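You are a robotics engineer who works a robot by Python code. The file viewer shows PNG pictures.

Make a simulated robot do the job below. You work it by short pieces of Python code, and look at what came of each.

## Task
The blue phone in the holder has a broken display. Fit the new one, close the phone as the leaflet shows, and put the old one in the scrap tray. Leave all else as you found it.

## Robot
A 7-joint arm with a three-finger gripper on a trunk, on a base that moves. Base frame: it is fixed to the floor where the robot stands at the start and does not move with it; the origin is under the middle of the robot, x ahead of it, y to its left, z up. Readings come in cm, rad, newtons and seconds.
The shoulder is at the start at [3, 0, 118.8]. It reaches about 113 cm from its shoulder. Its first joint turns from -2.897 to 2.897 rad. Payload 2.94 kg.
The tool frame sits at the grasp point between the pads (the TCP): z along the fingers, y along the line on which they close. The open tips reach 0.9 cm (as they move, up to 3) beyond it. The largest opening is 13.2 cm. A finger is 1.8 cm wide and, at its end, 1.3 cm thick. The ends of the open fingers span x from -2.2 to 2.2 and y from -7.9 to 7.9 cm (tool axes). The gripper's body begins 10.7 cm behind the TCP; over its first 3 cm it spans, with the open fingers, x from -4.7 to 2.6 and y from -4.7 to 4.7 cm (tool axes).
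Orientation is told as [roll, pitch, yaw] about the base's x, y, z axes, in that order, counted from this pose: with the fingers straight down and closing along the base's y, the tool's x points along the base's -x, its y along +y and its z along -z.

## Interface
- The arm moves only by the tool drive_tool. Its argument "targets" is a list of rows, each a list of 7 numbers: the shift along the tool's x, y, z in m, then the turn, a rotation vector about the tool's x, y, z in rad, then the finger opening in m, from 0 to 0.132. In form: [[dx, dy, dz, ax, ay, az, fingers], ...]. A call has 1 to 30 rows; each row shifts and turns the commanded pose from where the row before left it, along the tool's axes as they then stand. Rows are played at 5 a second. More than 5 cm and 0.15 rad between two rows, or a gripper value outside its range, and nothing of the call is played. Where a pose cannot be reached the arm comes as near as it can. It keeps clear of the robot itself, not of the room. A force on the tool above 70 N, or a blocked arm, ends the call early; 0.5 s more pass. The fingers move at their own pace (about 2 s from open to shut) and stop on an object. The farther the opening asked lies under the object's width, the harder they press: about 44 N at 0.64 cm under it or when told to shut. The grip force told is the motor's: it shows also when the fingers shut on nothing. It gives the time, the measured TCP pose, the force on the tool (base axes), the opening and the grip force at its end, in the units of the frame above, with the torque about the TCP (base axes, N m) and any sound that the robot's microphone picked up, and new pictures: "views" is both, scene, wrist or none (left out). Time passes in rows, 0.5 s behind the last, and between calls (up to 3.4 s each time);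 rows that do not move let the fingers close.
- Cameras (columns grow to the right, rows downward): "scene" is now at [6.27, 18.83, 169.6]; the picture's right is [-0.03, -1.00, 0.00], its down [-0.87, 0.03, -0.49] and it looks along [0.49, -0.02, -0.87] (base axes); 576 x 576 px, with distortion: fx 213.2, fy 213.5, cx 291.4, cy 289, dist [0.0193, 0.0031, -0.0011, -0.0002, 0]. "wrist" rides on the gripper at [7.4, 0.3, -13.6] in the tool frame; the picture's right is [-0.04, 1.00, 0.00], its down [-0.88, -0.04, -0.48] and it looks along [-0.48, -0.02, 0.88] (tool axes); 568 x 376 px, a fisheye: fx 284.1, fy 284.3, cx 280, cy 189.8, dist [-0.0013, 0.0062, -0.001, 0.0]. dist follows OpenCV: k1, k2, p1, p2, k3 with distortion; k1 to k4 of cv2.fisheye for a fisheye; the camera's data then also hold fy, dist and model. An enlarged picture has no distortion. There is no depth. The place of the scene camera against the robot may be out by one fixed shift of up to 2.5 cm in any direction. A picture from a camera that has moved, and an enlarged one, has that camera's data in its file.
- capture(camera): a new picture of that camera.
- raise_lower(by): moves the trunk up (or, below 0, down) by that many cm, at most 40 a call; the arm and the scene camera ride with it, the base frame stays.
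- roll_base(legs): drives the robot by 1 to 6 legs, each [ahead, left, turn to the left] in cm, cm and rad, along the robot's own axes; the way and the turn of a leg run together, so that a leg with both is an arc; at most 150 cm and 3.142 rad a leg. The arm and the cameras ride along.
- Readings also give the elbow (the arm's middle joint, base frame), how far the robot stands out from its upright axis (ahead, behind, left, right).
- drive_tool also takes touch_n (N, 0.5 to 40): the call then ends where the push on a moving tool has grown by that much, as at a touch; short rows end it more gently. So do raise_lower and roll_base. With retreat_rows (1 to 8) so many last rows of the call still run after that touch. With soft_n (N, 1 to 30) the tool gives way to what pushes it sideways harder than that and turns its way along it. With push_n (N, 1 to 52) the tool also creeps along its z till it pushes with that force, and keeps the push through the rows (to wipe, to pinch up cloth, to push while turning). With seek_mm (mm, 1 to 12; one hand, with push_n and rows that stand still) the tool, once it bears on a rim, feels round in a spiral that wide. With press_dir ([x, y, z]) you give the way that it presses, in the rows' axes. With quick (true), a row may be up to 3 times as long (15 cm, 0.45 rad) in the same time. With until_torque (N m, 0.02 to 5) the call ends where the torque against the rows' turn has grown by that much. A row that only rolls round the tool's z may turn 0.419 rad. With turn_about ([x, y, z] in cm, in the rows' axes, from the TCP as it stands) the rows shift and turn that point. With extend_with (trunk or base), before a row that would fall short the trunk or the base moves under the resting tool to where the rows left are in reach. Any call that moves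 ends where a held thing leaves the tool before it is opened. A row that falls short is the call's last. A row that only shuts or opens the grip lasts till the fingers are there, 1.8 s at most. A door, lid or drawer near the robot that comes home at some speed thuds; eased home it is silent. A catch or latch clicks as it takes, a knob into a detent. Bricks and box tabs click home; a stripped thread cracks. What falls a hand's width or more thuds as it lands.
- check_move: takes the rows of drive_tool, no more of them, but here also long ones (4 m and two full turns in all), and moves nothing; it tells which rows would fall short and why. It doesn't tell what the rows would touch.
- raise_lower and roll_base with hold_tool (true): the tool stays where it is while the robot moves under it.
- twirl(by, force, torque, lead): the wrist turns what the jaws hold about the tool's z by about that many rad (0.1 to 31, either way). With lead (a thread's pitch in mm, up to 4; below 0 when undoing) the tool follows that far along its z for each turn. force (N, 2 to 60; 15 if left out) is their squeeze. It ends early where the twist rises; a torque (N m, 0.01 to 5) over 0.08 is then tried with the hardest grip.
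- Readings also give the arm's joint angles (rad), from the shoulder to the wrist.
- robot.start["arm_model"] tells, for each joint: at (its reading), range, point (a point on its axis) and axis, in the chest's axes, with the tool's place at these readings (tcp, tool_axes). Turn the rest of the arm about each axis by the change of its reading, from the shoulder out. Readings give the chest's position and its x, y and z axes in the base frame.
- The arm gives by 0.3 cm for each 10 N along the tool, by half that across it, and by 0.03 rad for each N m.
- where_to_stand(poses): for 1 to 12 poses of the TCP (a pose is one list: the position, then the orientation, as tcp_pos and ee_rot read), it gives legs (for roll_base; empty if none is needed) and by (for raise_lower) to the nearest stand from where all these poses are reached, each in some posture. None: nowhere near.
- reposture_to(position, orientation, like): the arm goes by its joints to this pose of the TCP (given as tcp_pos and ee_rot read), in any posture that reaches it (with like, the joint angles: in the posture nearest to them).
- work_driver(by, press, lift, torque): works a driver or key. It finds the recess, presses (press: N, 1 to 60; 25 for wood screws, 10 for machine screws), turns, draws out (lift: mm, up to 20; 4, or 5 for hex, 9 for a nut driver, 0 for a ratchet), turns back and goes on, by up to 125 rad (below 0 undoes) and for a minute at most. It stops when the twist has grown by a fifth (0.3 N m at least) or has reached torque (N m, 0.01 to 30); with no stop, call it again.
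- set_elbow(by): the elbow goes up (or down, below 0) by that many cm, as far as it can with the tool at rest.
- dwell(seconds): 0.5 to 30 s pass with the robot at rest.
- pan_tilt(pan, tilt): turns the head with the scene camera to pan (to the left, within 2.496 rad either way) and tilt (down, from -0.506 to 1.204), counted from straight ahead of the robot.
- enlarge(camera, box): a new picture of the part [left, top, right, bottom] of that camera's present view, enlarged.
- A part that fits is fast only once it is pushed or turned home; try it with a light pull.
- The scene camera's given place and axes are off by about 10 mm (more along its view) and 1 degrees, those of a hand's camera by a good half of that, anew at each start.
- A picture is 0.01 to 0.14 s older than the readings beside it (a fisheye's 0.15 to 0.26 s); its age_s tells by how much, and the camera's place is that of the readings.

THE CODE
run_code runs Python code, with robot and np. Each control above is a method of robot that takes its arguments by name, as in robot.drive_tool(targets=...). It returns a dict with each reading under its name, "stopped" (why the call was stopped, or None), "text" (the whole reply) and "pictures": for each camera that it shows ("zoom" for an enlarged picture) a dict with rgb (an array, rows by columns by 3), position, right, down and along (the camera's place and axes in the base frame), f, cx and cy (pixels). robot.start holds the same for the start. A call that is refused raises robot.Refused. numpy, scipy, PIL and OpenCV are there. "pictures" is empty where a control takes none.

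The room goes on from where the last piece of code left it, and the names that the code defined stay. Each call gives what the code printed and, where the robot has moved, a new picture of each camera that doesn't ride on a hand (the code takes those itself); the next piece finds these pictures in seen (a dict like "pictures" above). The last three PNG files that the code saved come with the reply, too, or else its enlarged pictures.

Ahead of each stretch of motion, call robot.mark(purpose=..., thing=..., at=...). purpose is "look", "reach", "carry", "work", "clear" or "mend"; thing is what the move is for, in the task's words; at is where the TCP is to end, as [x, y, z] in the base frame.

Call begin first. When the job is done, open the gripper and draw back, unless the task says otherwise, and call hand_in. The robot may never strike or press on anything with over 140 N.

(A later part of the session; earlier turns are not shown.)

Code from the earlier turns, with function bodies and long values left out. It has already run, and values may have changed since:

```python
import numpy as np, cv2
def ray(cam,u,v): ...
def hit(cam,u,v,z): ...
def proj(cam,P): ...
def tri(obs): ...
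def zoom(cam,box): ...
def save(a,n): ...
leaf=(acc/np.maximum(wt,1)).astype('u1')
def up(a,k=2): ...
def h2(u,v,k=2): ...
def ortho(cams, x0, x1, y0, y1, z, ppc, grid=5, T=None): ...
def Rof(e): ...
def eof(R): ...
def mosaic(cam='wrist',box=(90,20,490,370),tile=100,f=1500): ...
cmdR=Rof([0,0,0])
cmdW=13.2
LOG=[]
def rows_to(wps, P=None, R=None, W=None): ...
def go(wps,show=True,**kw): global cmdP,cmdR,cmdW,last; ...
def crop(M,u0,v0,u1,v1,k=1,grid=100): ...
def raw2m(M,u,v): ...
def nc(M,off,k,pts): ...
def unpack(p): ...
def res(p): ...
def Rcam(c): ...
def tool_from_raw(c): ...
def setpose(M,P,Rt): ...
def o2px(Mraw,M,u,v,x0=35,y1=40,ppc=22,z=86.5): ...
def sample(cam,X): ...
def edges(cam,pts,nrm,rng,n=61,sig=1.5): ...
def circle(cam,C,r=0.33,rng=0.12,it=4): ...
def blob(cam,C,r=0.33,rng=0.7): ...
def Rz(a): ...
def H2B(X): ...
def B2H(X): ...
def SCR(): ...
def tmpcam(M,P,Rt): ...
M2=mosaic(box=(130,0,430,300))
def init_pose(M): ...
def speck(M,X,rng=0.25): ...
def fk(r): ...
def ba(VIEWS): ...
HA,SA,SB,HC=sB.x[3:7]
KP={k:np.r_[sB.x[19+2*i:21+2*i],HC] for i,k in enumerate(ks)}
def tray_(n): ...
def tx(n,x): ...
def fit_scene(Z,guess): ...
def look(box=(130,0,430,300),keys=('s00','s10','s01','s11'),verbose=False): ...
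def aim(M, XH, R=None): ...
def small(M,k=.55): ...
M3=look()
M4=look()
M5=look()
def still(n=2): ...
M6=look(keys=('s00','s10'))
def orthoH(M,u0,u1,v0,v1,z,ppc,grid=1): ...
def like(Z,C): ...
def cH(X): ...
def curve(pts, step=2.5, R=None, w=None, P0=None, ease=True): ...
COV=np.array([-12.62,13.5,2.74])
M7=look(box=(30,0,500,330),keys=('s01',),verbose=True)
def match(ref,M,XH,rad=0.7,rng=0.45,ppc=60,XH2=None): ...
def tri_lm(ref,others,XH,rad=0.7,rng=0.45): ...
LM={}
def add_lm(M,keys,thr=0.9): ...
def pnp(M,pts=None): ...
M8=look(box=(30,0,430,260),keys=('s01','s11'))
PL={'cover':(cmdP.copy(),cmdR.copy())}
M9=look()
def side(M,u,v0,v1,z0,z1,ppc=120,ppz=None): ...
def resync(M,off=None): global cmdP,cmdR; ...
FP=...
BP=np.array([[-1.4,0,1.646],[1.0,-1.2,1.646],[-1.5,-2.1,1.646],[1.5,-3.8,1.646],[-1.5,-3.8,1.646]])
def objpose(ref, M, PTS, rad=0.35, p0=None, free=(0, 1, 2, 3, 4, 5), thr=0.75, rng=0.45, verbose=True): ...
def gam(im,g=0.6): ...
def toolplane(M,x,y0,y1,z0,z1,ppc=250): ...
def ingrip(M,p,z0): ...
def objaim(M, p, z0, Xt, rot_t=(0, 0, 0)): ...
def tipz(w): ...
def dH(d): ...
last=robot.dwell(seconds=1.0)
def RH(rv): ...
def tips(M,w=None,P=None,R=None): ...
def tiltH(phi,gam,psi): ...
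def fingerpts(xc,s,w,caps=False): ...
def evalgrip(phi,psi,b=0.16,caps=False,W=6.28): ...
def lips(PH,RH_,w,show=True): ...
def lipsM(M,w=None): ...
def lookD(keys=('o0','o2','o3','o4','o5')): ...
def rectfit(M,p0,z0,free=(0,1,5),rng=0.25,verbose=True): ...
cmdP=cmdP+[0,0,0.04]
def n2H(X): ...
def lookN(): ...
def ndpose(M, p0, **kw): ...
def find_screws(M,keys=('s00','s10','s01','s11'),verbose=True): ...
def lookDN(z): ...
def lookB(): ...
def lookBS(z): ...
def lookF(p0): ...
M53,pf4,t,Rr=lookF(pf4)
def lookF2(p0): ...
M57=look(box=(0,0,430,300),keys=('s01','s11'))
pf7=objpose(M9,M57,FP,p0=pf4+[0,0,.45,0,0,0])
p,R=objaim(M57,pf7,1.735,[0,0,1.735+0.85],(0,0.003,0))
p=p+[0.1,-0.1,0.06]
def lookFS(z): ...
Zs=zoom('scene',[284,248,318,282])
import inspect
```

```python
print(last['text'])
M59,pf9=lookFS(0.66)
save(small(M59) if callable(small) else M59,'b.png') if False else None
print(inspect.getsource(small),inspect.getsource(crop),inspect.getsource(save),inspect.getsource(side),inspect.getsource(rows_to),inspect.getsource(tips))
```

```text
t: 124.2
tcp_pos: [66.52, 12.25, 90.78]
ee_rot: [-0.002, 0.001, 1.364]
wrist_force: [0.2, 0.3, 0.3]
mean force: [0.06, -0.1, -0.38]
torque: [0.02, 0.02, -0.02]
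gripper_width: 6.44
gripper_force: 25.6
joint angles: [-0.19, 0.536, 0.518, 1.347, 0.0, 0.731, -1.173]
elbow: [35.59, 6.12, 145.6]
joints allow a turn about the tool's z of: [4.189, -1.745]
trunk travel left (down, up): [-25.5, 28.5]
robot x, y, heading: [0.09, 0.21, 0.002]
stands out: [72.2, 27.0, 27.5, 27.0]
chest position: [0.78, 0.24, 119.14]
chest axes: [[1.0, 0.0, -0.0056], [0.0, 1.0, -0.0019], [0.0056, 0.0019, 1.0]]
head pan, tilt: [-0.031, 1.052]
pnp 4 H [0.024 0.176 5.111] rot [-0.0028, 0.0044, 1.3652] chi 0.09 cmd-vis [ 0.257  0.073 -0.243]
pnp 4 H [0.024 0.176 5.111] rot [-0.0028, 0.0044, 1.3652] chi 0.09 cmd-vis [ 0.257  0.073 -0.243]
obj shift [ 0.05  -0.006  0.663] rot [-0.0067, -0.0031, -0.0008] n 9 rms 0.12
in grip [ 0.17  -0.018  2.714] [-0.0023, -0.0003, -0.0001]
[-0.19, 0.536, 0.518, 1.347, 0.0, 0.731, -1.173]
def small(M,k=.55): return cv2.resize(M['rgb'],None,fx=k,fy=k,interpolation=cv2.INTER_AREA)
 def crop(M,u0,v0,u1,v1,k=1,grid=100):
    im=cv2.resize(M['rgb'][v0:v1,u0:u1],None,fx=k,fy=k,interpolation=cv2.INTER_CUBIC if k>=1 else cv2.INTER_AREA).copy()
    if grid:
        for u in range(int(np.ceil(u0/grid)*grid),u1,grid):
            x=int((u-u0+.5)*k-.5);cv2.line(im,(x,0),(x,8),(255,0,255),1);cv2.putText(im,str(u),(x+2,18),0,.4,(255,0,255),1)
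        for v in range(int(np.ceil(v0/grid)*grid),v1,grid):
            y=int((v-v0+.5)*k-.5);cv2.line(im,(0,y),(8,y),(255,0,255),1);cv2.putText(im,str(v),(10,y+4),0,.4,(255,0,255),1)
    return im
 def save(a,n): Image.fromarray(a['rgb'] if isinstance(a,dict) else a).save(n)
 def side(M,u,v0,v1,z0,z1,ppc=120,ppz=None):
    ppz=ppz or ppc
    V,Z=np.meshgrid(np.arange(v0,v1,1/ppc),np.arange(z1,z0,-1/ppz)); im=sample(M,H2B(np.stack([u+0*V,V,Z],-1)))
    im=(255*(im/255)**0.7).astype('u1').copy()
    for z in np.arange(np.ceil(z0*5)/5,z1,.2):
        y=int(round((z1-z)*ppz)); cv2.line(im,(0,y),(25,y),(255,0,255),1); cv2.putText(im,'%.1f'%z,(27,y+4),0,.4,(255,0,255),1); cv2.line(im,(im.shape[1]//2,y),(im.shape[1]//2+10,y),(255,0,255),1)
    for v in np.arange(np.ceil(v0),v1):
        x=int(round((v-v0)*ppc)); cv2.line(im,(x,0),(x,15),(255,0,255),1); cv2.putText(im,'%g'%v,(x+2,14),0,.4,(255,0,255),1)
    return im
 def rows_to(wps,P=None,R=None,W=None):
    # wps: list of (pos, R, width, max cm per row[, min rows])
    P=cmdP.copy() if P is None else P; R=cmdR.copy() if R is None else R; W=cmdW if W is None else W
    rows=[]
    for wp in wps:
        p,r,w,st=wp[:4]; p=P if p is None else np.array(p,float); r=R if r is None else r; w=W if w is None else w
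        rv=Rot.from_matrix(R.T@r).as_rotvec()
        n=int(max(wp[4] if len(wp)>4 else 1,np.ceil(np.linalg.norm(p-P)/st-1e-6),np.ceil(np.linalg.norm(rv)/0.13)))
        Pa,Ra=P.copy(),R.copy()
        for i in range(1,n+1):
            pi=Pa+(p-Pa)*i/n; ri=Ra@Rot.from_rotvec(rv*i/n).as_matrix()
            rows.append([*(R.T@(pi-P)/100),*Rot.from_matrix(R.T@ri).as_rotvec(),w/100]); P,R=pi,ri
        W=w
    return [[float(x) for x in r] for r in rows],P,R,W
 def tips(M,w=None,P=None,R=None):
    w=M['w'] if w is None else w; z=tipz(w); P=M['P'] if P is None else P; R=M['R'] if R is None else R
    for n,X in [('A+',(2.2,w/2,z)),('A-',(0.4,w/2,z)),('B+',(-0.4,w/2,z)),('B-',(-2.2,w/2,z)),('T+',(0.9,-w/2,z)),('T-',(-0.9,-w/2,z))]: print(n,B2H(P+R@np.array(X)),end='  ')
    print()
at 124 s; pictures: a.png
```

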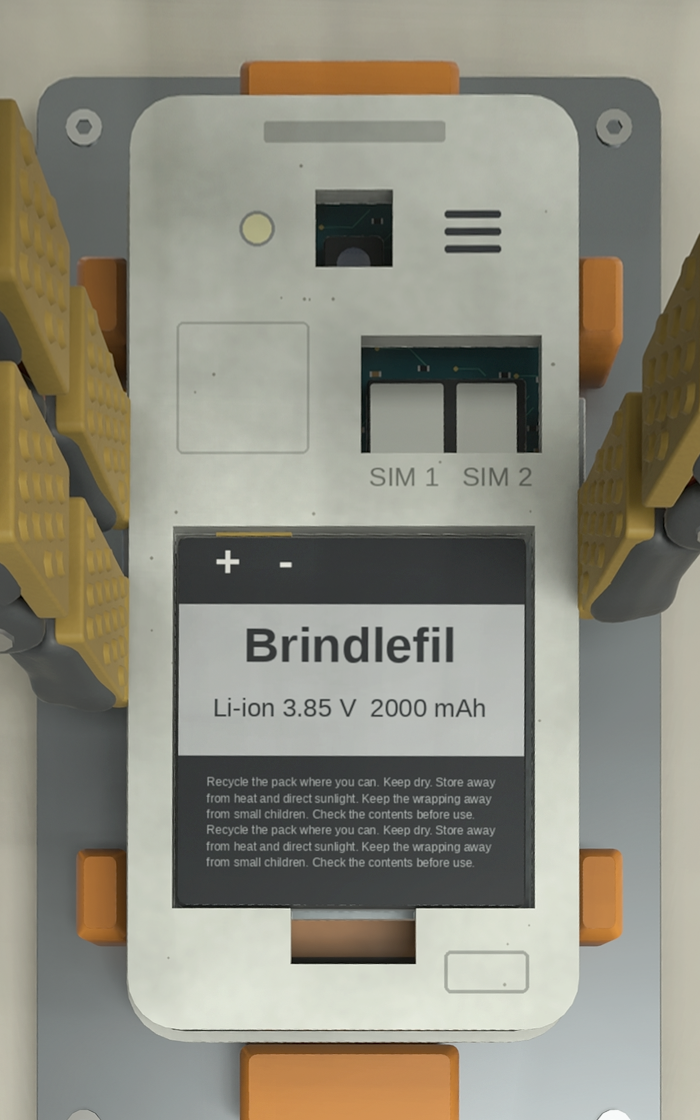

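```python
p,R=objaim(M59,pf9,1.735,[0,0,1.735+0.52]); p2=p+[0,0,-0.27]
print(p,eof(R))
robot.mark(purpose='carry',thing='mid frame',at=[float(x) for x in p+[0,0,-.5]])
r=go([(p,R,None,.2),(p2,None,None,.1),still(3)],touch_n=3)
M60,pf10=lookFS(0.25)
save(leaf,'b.png')
```

```text
[66.551 12.367 90.597] [-0.003 -0.007  1.364]
cmd [66.551 12.367 90.327] [-0.003 -0.007  1.364] 6.05 | stopped None
t: 125.8 tcp_pos: [66.18, 12.33, 90.6] ee_rot: [-0.002, -0.008, 1.364] wrist_force: [0.0, -0.3, -0.7] mean force: [0.3, 0.15, -0.25] torque: [0.0, 0.02, -0.04] gripper_width: 6.44 gripper_force: 25.8
pnp 4 H [-0.12   0.145  4.885] rot [-0.0004, -0.0032, 1.365] chi 0.2 cmd-vis [ 0.362  0.071 -0.428]
pnp 4 H [-0.12   0.145  4.885] rot [-0.0004, -0.0032, 1.365] chi 0.19 cmd-vis [ 0.361  0.071 -0.428]
obj shift [-0.101 -0.018  0.44 ] rot [0.0005, -0.0014, -0.0013] n 9 rms 0.14
in grip [ 0.172 -0.018  2.71 ] [-0.0028, -0.001, -0.0004]
[-0.188, 0.534, 0.52, 1.351, 0.012, 0.724, -1.183]
at 126 s; pictures: scene, a.png, b.png
```

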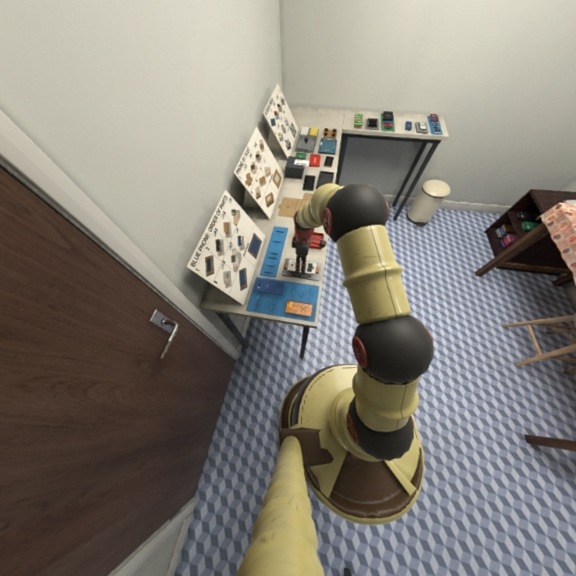

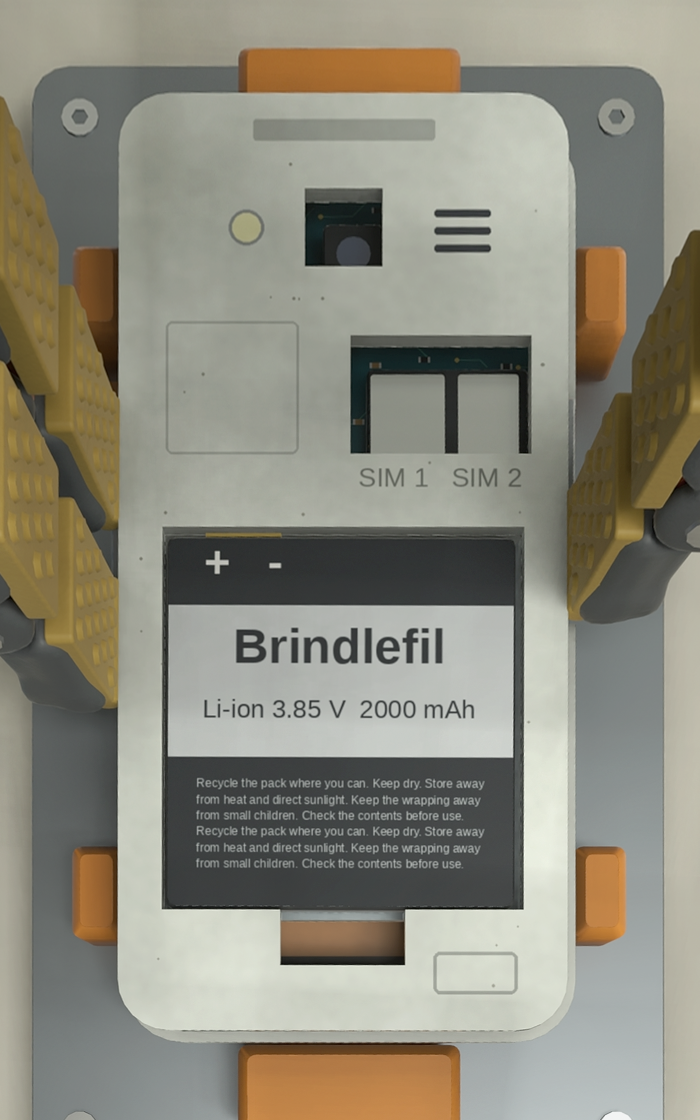

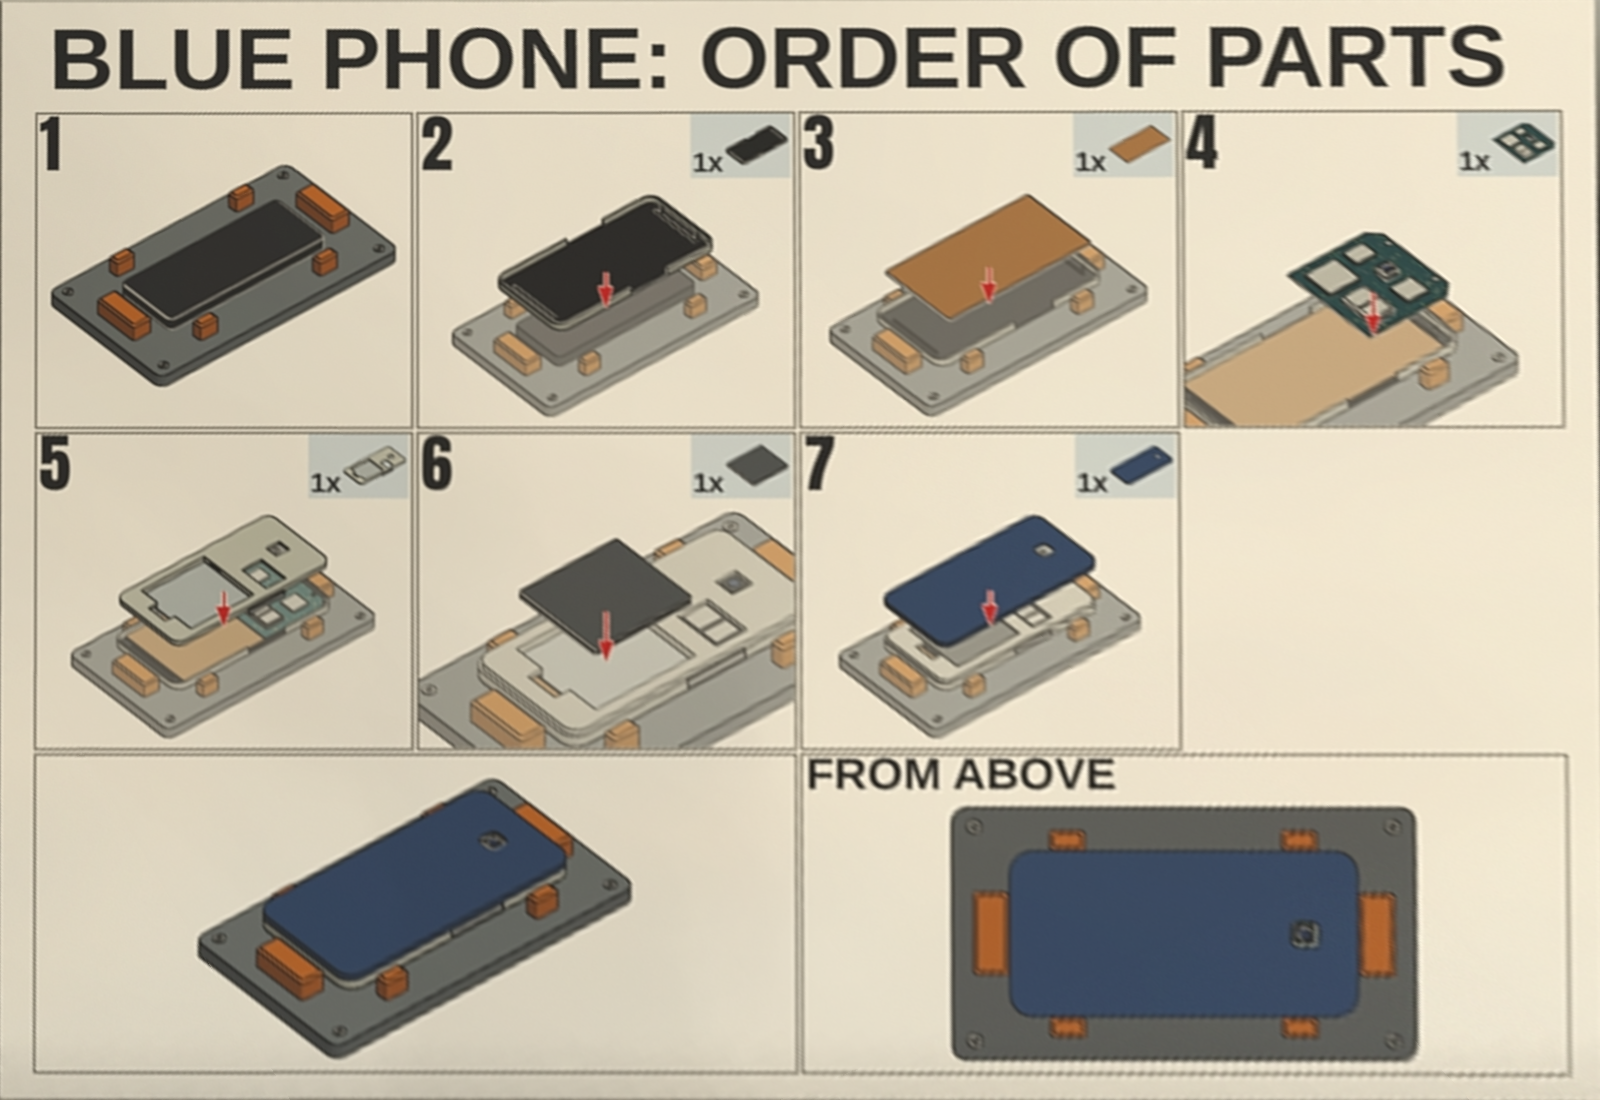

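```python
p=cmdP+dH([0.075,0.012,-0.05])
r=go([(p,None,None,.2),(p+[0,0,-.2],None,None,.1),still(3)],touch_n=3)
M61,pf11=lookFS(0.2)
```

```text
cmd [66.627 12.364 90.077] [-0.003 -0.007  1.364] 6.05 | stopped None
t: 127.2 tcp_pos: [66.38, 12.2, 90.41] ee_rot: [-0.002, -0.008, 1.364] wrist_force: [-0.4, 0.2, -0.5] mean force: [-0.62, 0.05, -0.59] torque: [0.01, -0.01, -0.04] gripper_width: 6.44 gripper_force: 26.2
pnp 4 H [0.025 0.167 4.651] rot [-0.0002, -0.0031, 1.365] chi 0.13 cmd-vis [ 0.291  0.076 -0.444]
pnp 4 H [0.025 0.167 4.651] rot [-0.0003, -0.0031, 1.365] chi 0.13 cmd-vis [ 0.291  0.076 -0.444]
obj shift [0.044 0.005 0.203] rot [0.0006, -0.0007, -0.001] n 9 rms 0.09
in grip [ 0.171 -0.018  2.713] [-0.0025, -0.0004, -0.0001]
[-0.187, 0.541, 0.52, 1.346, 0.012, 0.724, -1.185]
at 127 s; pictures: scene, a.png
```

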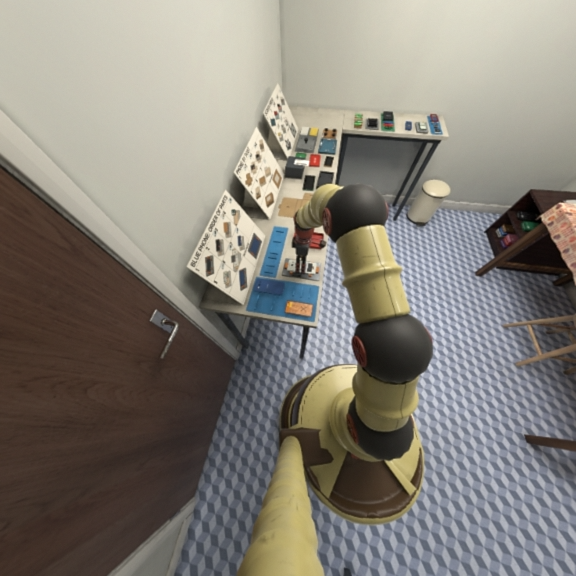

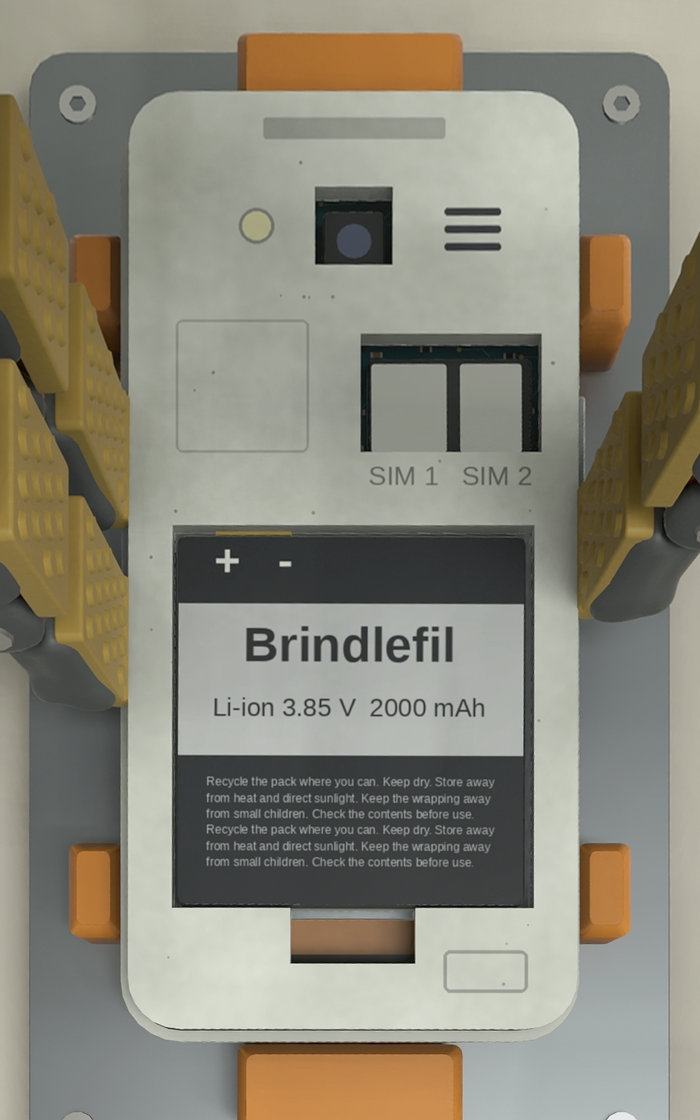

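```python
p=cmdP+dH([-0.03,0,-0.65])
robot.mark(purpose='work',thing='mid frame',at=[float(x) for x in p])
r=go([(p,None,None,.1),still(3)],touch_n=25,show=2)
M62,pf12=lookFS(0.05)
```

```text
cmd [66.598 12.37  89.427] [-0.003 -0.007  1.364] 6.05 | stopped None
t: 129.4
tcp_pos: [66.35, 12.31, 90.24]
ee_rot: [0.0, -0.006, 1.364]
wrist_force: [-3.4, -3.2, 7.8]
mean force: [-3.14, -3.33, 8.69]
torque: [-0.01, 0.01, 0.05]
gripper_width: 6.44
gripper_force: 26.0
joint angles: [-0.188, 0.552, 0.518, 1.339, 0.01, 0.728, -1.183]
elbow: [36.02, 6.23, 145.35]
joints allow a turn about the tool's z of: [4.189, -1.745]
trunk travel left (down, up): [-25.5, 28.5]
robot x, y, heading: [0.09, 0.21, 0.002]
stands out: [72.3, 27.0, 27.3, 27.0]
chest position: [0.58, 0.19, 119.16]
chest axes: [[1.0, -0.0001, -0.0041], [0.0001, 1.0, -0.0012], [0.0041, 0.0012, 1.0]]
head pan, tilt: [-0.031, 1.052]
heard: snap
pnp 4 H [-0.008  0.167  4.442] rot [0.002, -0.0019, 1.3652] chi 0.13 cmd-vis [ 0.294  0.074 -0.886]
pnp 4 H [-0.008  0.167  4.442] rot [0.002, -0.002, 1.3652] chi 0.12 cmd-vis [ 0.294  0.074 -0.886]
obj shift [ 0.003  0.003 -0.011] rot [0.0005, 0.0025, -0.0006] n 9 rms 0.19
in grip [ 0.17  -0.017  2.718] [-0.0014, 0.0005, 0.0001]
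[-0.188, 0.552, 0.518, 1.339, 0.01, 0.728, -1.183]
at 129 s; pictures: scene, a.png
```

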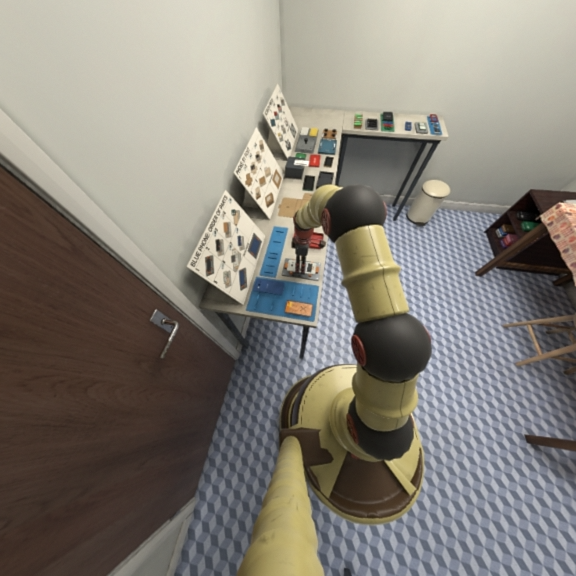

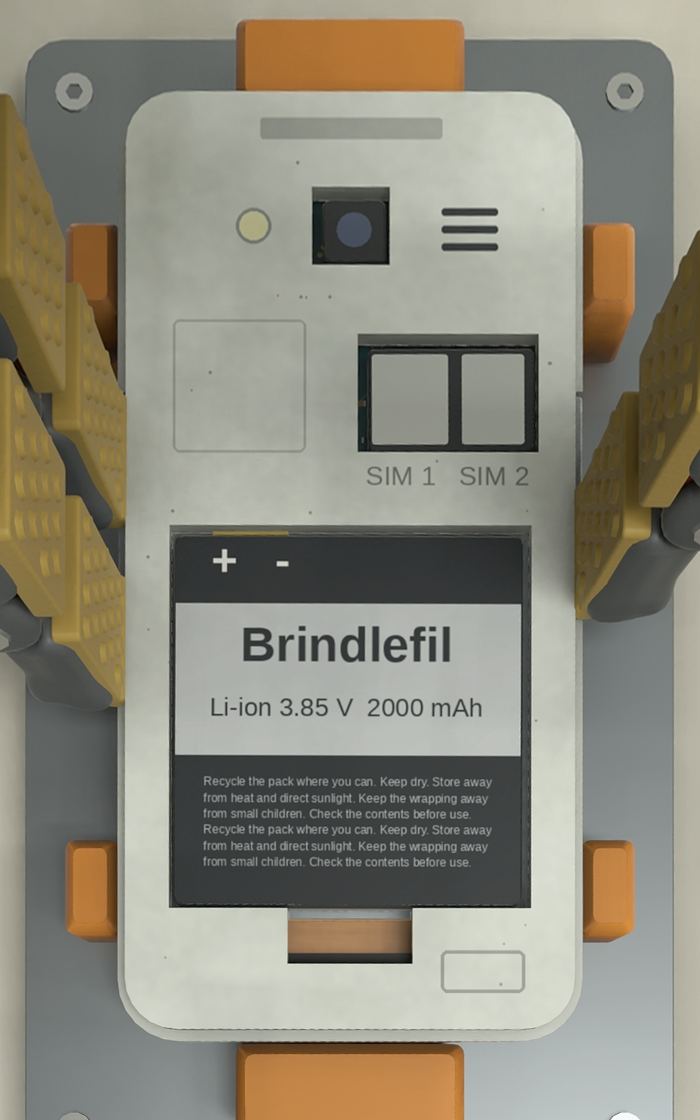

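```python
for i,(P,R_,W,r_) in enumerate(LOG[:22]):
    print(i,r_['t'],P,W,'F',r_.get('mean force',r_['wrist_force']),r_['gripper_width'],r_['gripper_force'],r_['tcp_pos'],r_.get('heard'),r_['stopped'])
```

```text
0 2.8 [63.6 11.5 99. ] 8.6 F [-1.0, -0.9, 0.4] 8.55 0.0 [63.69, 11.61, 99.32] None None
1 5.2 [66.234 11.865 91.374] 7.6 F [-0.9, -0.7, -0.6] 7.55 0.1 [66.17, 12.03, 91.53] None None
2 6.3 [66.419 12.014 90.047] 7.6 F [-0.1, -0.6, 1.0] 7.55 0.0 [66.49, 12.07, 90.26] None None
3 7.0 [66.458 12.061 89.81 ] 7.1 F [0.0, 0.3, 1.0] 7.05 0.1 [66.47, 12.12, 90.27] None None
4 8.6 [66.458 12.061 89.86 ] 6.3 F [-3.06, 0.45, 0.1] 6.74 25.1 [66.38, 12.11, 90.04] pop None
5 11.2 [66.458 12.061 92.86 ] 6.3 F [-0.5, -0.8, 0.4] 6.74 25.2 [66.5, 12.08, 93.28] None None
6 13.6 [56.839 27.815 89.042] 6.3 F [-1.1, -0.5, -0.8] 6.74 24.8 [56.9, 27.9, 89.32] None None
7 15.1 [56.6   27.972 88.337] 6.3 F [0.1, 0.0, -0.01] 6.74 25.7 [56.56, 28.16, 88.75] None None
8 16.1 [56.6   27.972 88.187] 6.3 F [-0.6, 0.25, 1.51] 6.74 25.2 [56.63, 27.82, 88.51] None None
9 17.5 [56.6   27.972 89.387] 7.6 F [-0.2, -0.1, 0.8] 7.61 0.1 [56.62, 27.95, 89.65] None None
10 19.7 [66.448 12.03  91.002] 7.6 F [0.08, -0.57, -0.3] 7.61 0.0 [66.29, 12.03, 91.21] None None
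11 21.9 [66.316 11.345 90.057] 6.64 F [0.19, 0.04, 0.13] 6.58 0.0 [66.25, 11.33, 90.27] None None
12 23.5 [66.316 11.345 89.807] 6.64 F [-0.69, -0.1, 3.3] 6.62 1.1 [66.21, 11.41, 90.19] None None
13 24.7 [66.316 11.345 89.907] 5.95 F [-2.1, 0.34, 1.92] 6.39 23.9 [66.15, 11.44, 90.35] None None
14 27.1 [66.316 11.345 92.907] 5.95 F [-0.3, 0.5, -0.2] 5.8 0.0 [66.29, 11.34, 93.07] pop stopped in row 11: the held thing left the tool; the commanded pose is now the measured one
15 29.2 [65.937  9.238 90.181] 7.0 F [-0.3, 0.12, -0.32] 7.0 0.1 [65.79, 9.32, 90.62] None None
16 31.8 [65.984  9.227 89.766] 5.95 F [1.71, 0.2, 1.82] 6.45 25.5 [66.0, 9.38, 90.24] None None
17 33.8 [65.934  9.227 90.866] 5.95 F [0.06, 0.33, -0.36] 6.45 26.2 [65.73, 9.23, 91.28] None None
18 37.4 [47.824 26.831 89.157] 5.95 F [0.04, 0.25, -0.77] 6.45 26.2 [47.77, 26.85, 89.64] None None
19 39.1 [47.637 26.876 88.368] 5.95 F [0.5, 0.1, -0.6] 6.45 26.0 [47.41, 26.95, 88.89] None stopped in row 6: the force on the tool changed by as much as was asked; the commanded pose now lies on the row's line, as far along as the tool got
20 40.5 [47.647 26.876 89.618] 6.95 F [-0.3, 0.9, 0.1] 6.96 0.1 [47.43, 26.8, 90.14] None None
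21 43.0 [68.252 13.252 90.711] 3.0 F [0.28, -0.14, -0.18] 2.97 0.0 [67.98, 13.16, 90.99] None None
at 129 s; pictures: none, as the robot has not moved
```

```python
p=cmdP.copy(); p[2]=90.07
robot.mark(purpose='work',thing='mid frame',at=[float(x) for x in p])
r=go([(p,None,None,.2),still(4)])
M63,pf13=lookFS(0.0)
```

```text
cmd [66.598 12.37  90.07 ] [-0.003 -0.007  1.364] 6.05 | stopped None
t: 131.1 tcp_pos: [66.35, 12.31, 90.24] ee_rot: [0.0, -0.006, 1.364] wrist_force: [0.1, -2.5, -1.1] mean force: [-0.08, -3.03, -1.55] torque: [-0.01, -0.04, 0.01] gripper_width: 6.44 gripper_force: 25.9
pnp 4 H [-0.012  0.169  4.446] rot [0.0018, -0.0018, 1.3651] chi 0.08 cmd-vis [ 0.297  0.072 -0.246]
pnp 4 H [-0.012  0.169  4.446] rot [0.0018, -0.0018, 1.3651] chi 0.08 cmd-vis [ 0.297  0.072 -0.246]
obj shift [ 0.002  0.003 -0.008] rot [0.0004, 0.002, -0.0005] n 9 rms 0.17
in grip [ 0.171 -0.018  2.719] [-0.0014, 0.0002, 0.0002]
[-0.188, 0.543, 0.522, 1.346, 0.01, 0.724, -1.183]
at 131 s; pictures: scene, a.png
```

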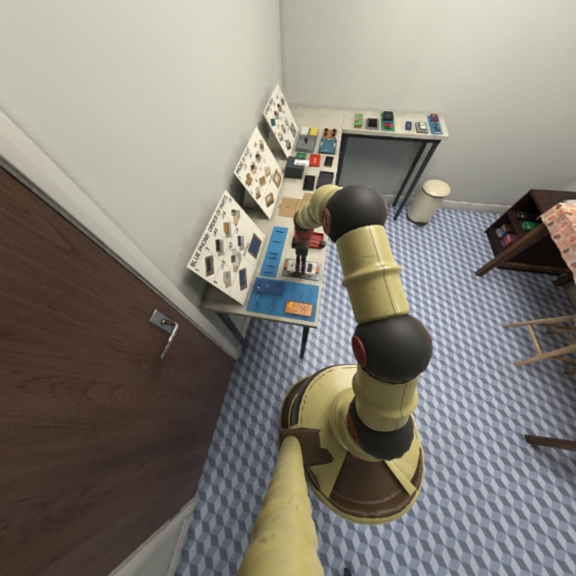

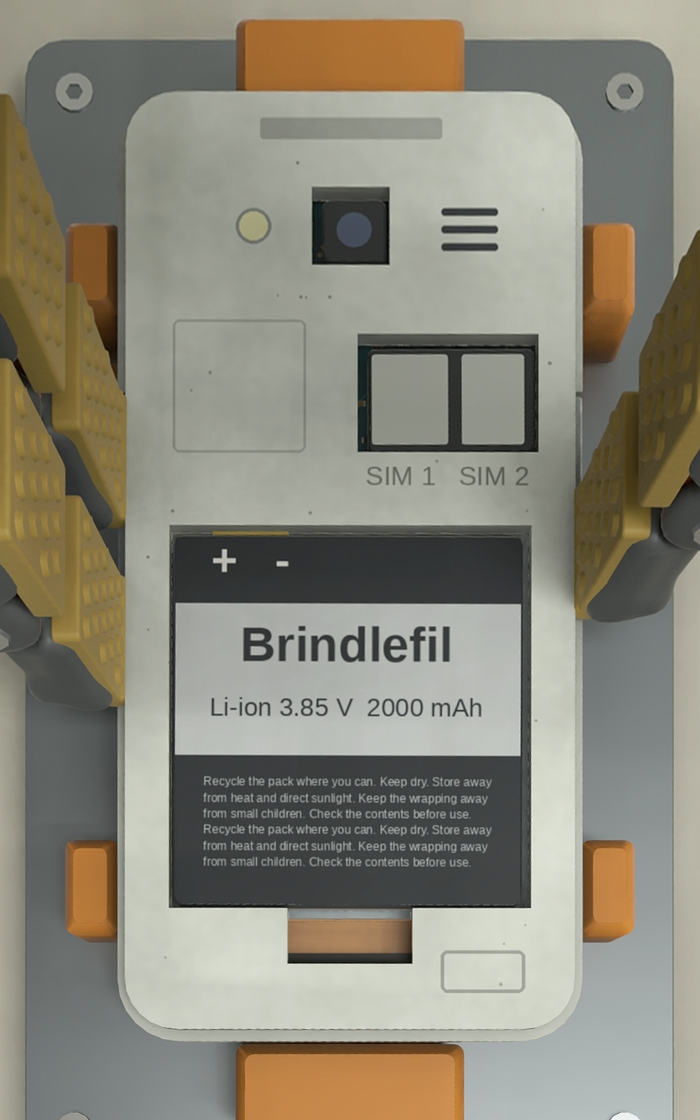

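```python
print(LM.keys(), PL['cover'][0], eof(PL['cover'][1]), COV)
print({k:list(M_['ft'].keys()) for k,M_ in dict(M6=M6,M7=M7,M8=M8).items()})
pC,RCv=PL['cover']
robot.mark(purpose='clear',thing='mid frame',at=[float(x) for x in cmdP+[0,0,1.0]])
P0=cmdP.copy()
r=go([(P0+[0,0,-.03],None,7.6,1,3),(P0+[0,0,1.0],None,None,.6)])
robot.mark(purpose='reach',thing='back cover',at=[float(x) for x in pC])
M64=look(); pf14=objpose(M9,M64,FP,p0=[0,0,0,0,0,0]); pbat=objpose(M9,M64,BP,p0=[0,0,0,0,0,0])
save(gam(orthoH(M64,-5,5,-8,8,1.735,70,0),.8),'a.png'); save(zoom('scene',[284,248,318,282]),'b.png')
```

```text
dict_keys(['m_fr', 'm2_fl', 'm_br', 'm2_bl', 'm_fl', 'm2_br', 'd_00', 'd_10', 'd_y', 'f_fl', 'f_sim', 'w_r', 'w_l', 'w_tr', 'o0', 'o1', 'o2', 'o3', 'o4', 'o5', 'n_y', 'n_k', 'r_l', 'r_r', 'w_r2', 'r_l2', 'r_r2']) [56.6   27.972 88.187] [-0.003 -0.003  1.363] [-12.62  13.5    2.74]
{'M6': ['s00', 's10', 'm_fr', 'd_10'], 'M7': ['s01', 's11', 'f_fl', 'f_sim'], 'M8': ['s01', 's11']}
cmd [66.598 12.37  91.07 ] [-0.003 -0.007  1.364] 7.6 | stopped None
t: 133.1 tcp_pos: [66.4, 12.27, 91.47] ee_rot: [0.0, -0.005, 1.363] wrist_force: [-1.8, 0.0, -0.7] torque: [0.0, 0.0, 0.01] gripper_width: 7.54 gripper_force: 0.1
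pnp 4 H [0.01  0.156 5.409] rot [0.0018, -0.0014, 1.3649] chi 0.18 cmd-vis [ 0.279  0.089 -0.21 ]
pnp 4 H [0.01  0.156 5.41 ] rot [0.0018, -0.0014, 1.3649] chi 0.18 cmd-vis [ 0.279  0.089 -0.21 ]
obj shift [ 0.002 -0.001 -0.006] rot [0.0011, 0.0012, -0.0008] n 9 rms 0.14
obj shift [-0.027 -0.037  0.001] rot [0.0003, 0.0019, -0.0031] n 5 rms 0.01
at 133 s; pictures: scene, a.png, b.png
```

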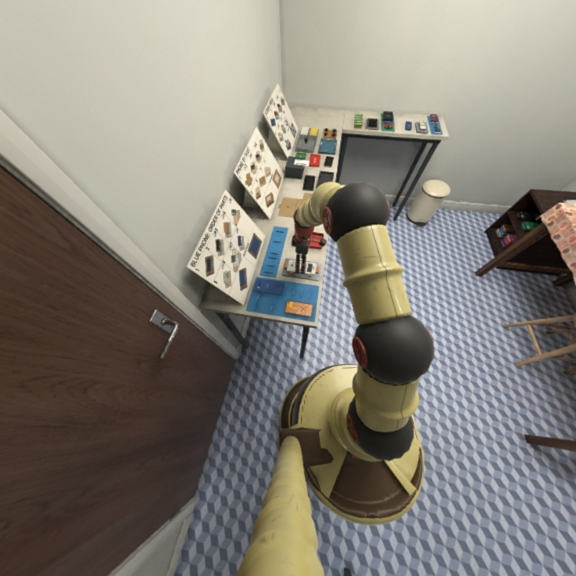

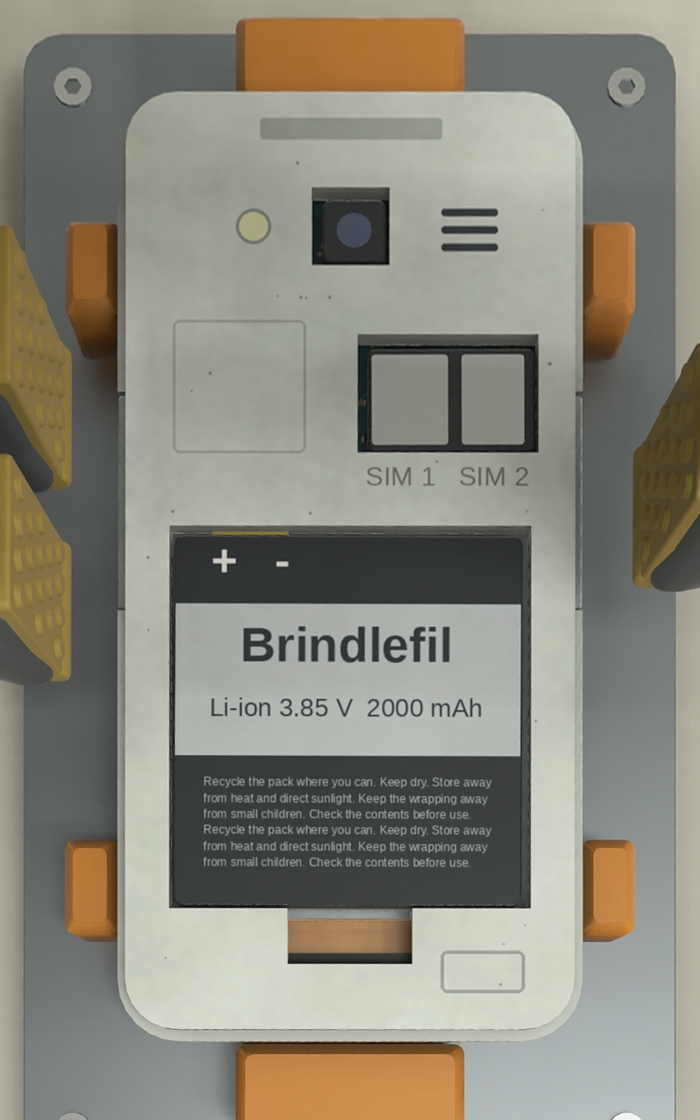

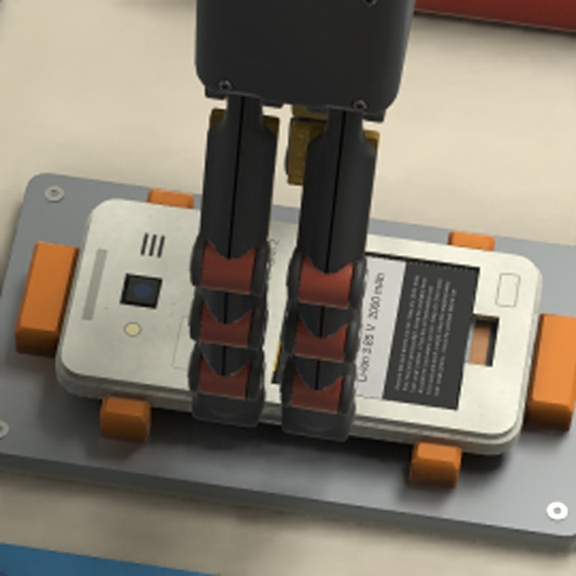

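```python
pH=pC+[0,0,1.1]
r=go(curve([cmdP+[-1,1.5,2.2],pH+[1.5,-2.5,3.0],pH],3.0,RCv,None)+[still(3)])
M65=look(box=(100,0,470,330),keys=None)
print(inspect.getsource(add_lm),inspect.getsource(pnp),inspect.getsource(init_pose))
print({k:(np.round(B2H(v[0]),2) if isinstance(v,tuple) else v) for k,v in list(LM.items())[:3]})
print(KP)
save(small(M65),'a.png')
```

```text
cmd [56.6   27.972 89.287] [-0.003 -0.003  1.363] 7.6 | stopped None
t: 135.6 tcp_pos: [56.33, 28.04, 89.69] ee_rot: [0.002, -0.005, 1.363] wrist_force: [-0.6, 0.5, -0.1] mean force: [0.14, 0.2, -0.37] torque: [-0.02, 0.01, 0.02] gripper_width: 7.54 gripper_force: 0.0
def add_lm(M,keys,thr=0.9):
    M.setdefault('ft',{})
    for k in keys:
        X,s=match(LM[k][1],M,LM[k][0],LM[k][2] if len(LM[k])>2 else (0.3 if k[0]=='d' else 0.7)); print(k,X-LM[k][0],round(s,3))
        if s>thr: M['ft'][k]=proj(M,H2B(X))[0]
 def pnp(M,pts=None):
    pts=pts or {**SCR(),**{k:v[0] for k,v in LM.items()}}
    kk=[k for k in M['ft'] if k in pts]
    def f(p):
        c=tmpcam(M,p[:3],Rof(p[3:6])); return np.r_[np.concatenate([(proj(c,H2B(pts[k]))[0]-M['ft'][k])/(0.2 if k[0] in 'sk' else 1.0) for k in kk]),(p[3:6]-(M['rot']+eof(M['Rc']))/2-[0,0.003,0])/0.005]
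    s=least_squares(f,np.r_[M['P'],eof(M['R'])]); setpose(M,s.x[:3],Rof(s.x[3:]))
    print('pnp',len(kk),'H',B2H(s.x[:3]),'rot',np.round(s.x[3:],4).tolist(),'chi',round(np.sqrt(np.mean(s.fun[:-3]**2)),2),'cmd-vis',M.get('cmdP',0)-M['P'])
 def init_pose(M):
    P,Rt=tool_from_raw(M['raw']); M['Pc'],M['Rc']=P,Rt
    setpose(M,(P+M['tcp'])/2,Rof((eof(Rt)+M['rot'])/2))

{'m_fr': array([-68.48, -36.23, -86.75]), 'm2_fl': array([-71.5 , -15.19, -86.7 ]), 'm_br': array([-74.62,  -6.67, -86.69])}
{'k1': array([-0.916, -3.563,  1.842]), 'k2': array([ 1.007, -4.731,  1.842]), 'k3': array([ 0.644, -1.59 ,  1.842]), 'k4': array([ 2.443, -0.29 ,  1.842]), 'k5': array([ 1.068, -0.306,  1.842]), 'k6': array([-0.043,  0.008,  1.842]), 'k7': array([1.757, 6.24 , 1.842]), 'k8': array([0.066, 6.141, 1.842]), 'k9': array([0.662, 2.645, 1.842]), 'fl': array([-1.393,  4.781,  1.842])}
at 136 s; pictures: scene, a.png
```

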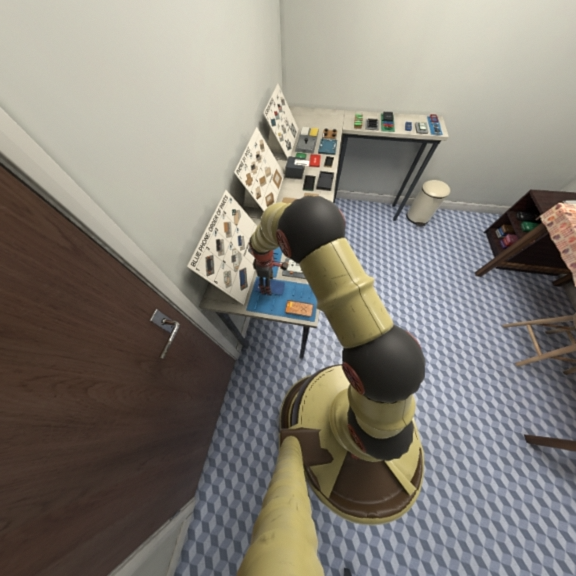

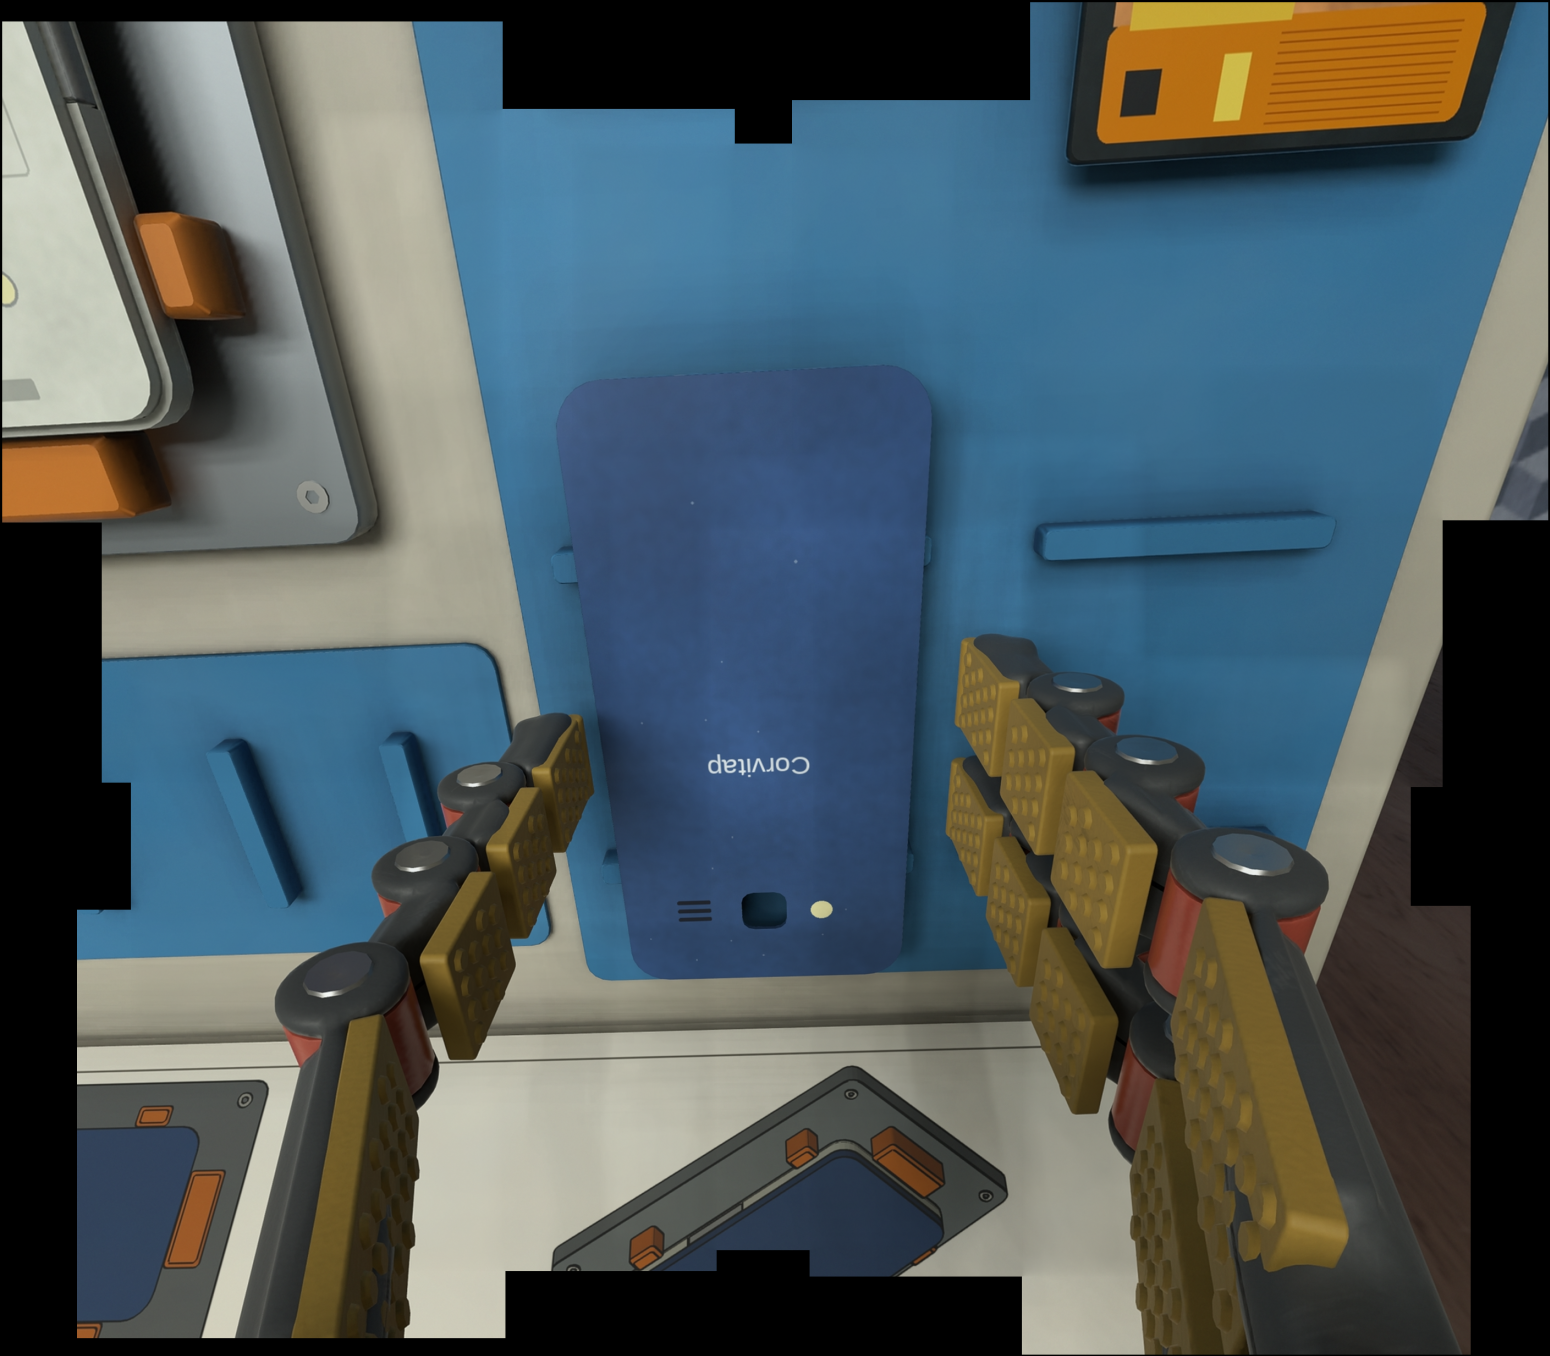

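```python
setpose(M65,M65['cmdP']-[0.28,0.07,-0.44],M65['R'])
try:
    find_screws(M65,('s01',),True); add_lm(M65,['m_br','m2_bl']); pnp(M65)
except Exception as e: print('err',e)
CP=np.array([v for v in KP.values()]+[[-.5,.85,HC],[.5,.85,HC],[1.7,4.7,HC]])
for nm_,M_ in dict(M3=M3,M4=M4,M5=M5).items():
    p_=objpose(M2,M_,CP,rad=0.3,p0=[0,0,0,0,0,0],thr=0.6); ingrip(M_,p_,HC); print(nm_,B2H(M_['P']),M_['w'])
X0=B2H(M65['P'])
pc1=objpose(M2,M65,CP,rad=0.3,p0=[X0[0],X0[1],X0[2]-1.1-4.258,0,0,0],thr=0.6); t_,Rr_=ingrip(M65,pc1,HC); tips(M65)
save(gam(orthoH(M65,-19,-6,5,22,HC+pc1[2],60,1),.8),'a.png')
```

```text
s01 [-4.397  8.218  0.   ] 0.291 0.0018 True
m_br [0.047 0.015 0.   ] 0.984
m2_bl [-0.01  -0.018  0.   ] 0.771
pnp 2 H [-12.969  13.437   3.857] rot [0.0023, -0.0003, 1.366] chi 0.09 cmd-vis [ 0.286  0.047 -0.44 ]
obj shift [0.    0.002 0.004] rot [-0.0002, -0.0001, -0.0001] n 13 rms 0.09
in grip [-0.065 -0.038  2.816] [0.0029, -0.0033, 0.0045]
M3 [-0.029 -0.055  4.662] 7.55
obj shift [0.    0.002 0.005] rot [-0.0002, -0.0003, -0.0001] n 13 rms 0.35
in grip [ 0.007 -0.035  2.518] [-0.0052, -0.0056, 0.0049]
M4 [-0.021 -0.003  4.365] 7.05
obj shift [0.014 0.001 0.007] rot [-0.0013, 0.0014, 0.0002] n 13 rms 0.43
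in grip [ 0.039 -0.017  2.409] [-0.0042, -0.0014, -0.003]
M5 [0.003 0.033 4.258] 6.74
obj shift [-12.699  13.378  -1.48 ] rot [0.0019, 0.002, -0.0022] n 13 rms 1.03
in grip [ 0.06  -0.278  3.495] [0.0016, -0.0003, -0.0023]
A+ [-16.746  11.238   1.078]  A- [-16.746  13.038   1.079]  B+ [-16.746  13.838   1.079]  B- [-16.746  15.638   1.08 ]  T+ [-9.206 12.538  1.062]  T- [-9.206 14.338  1.062]
at 136 s; pictures: a.png
```

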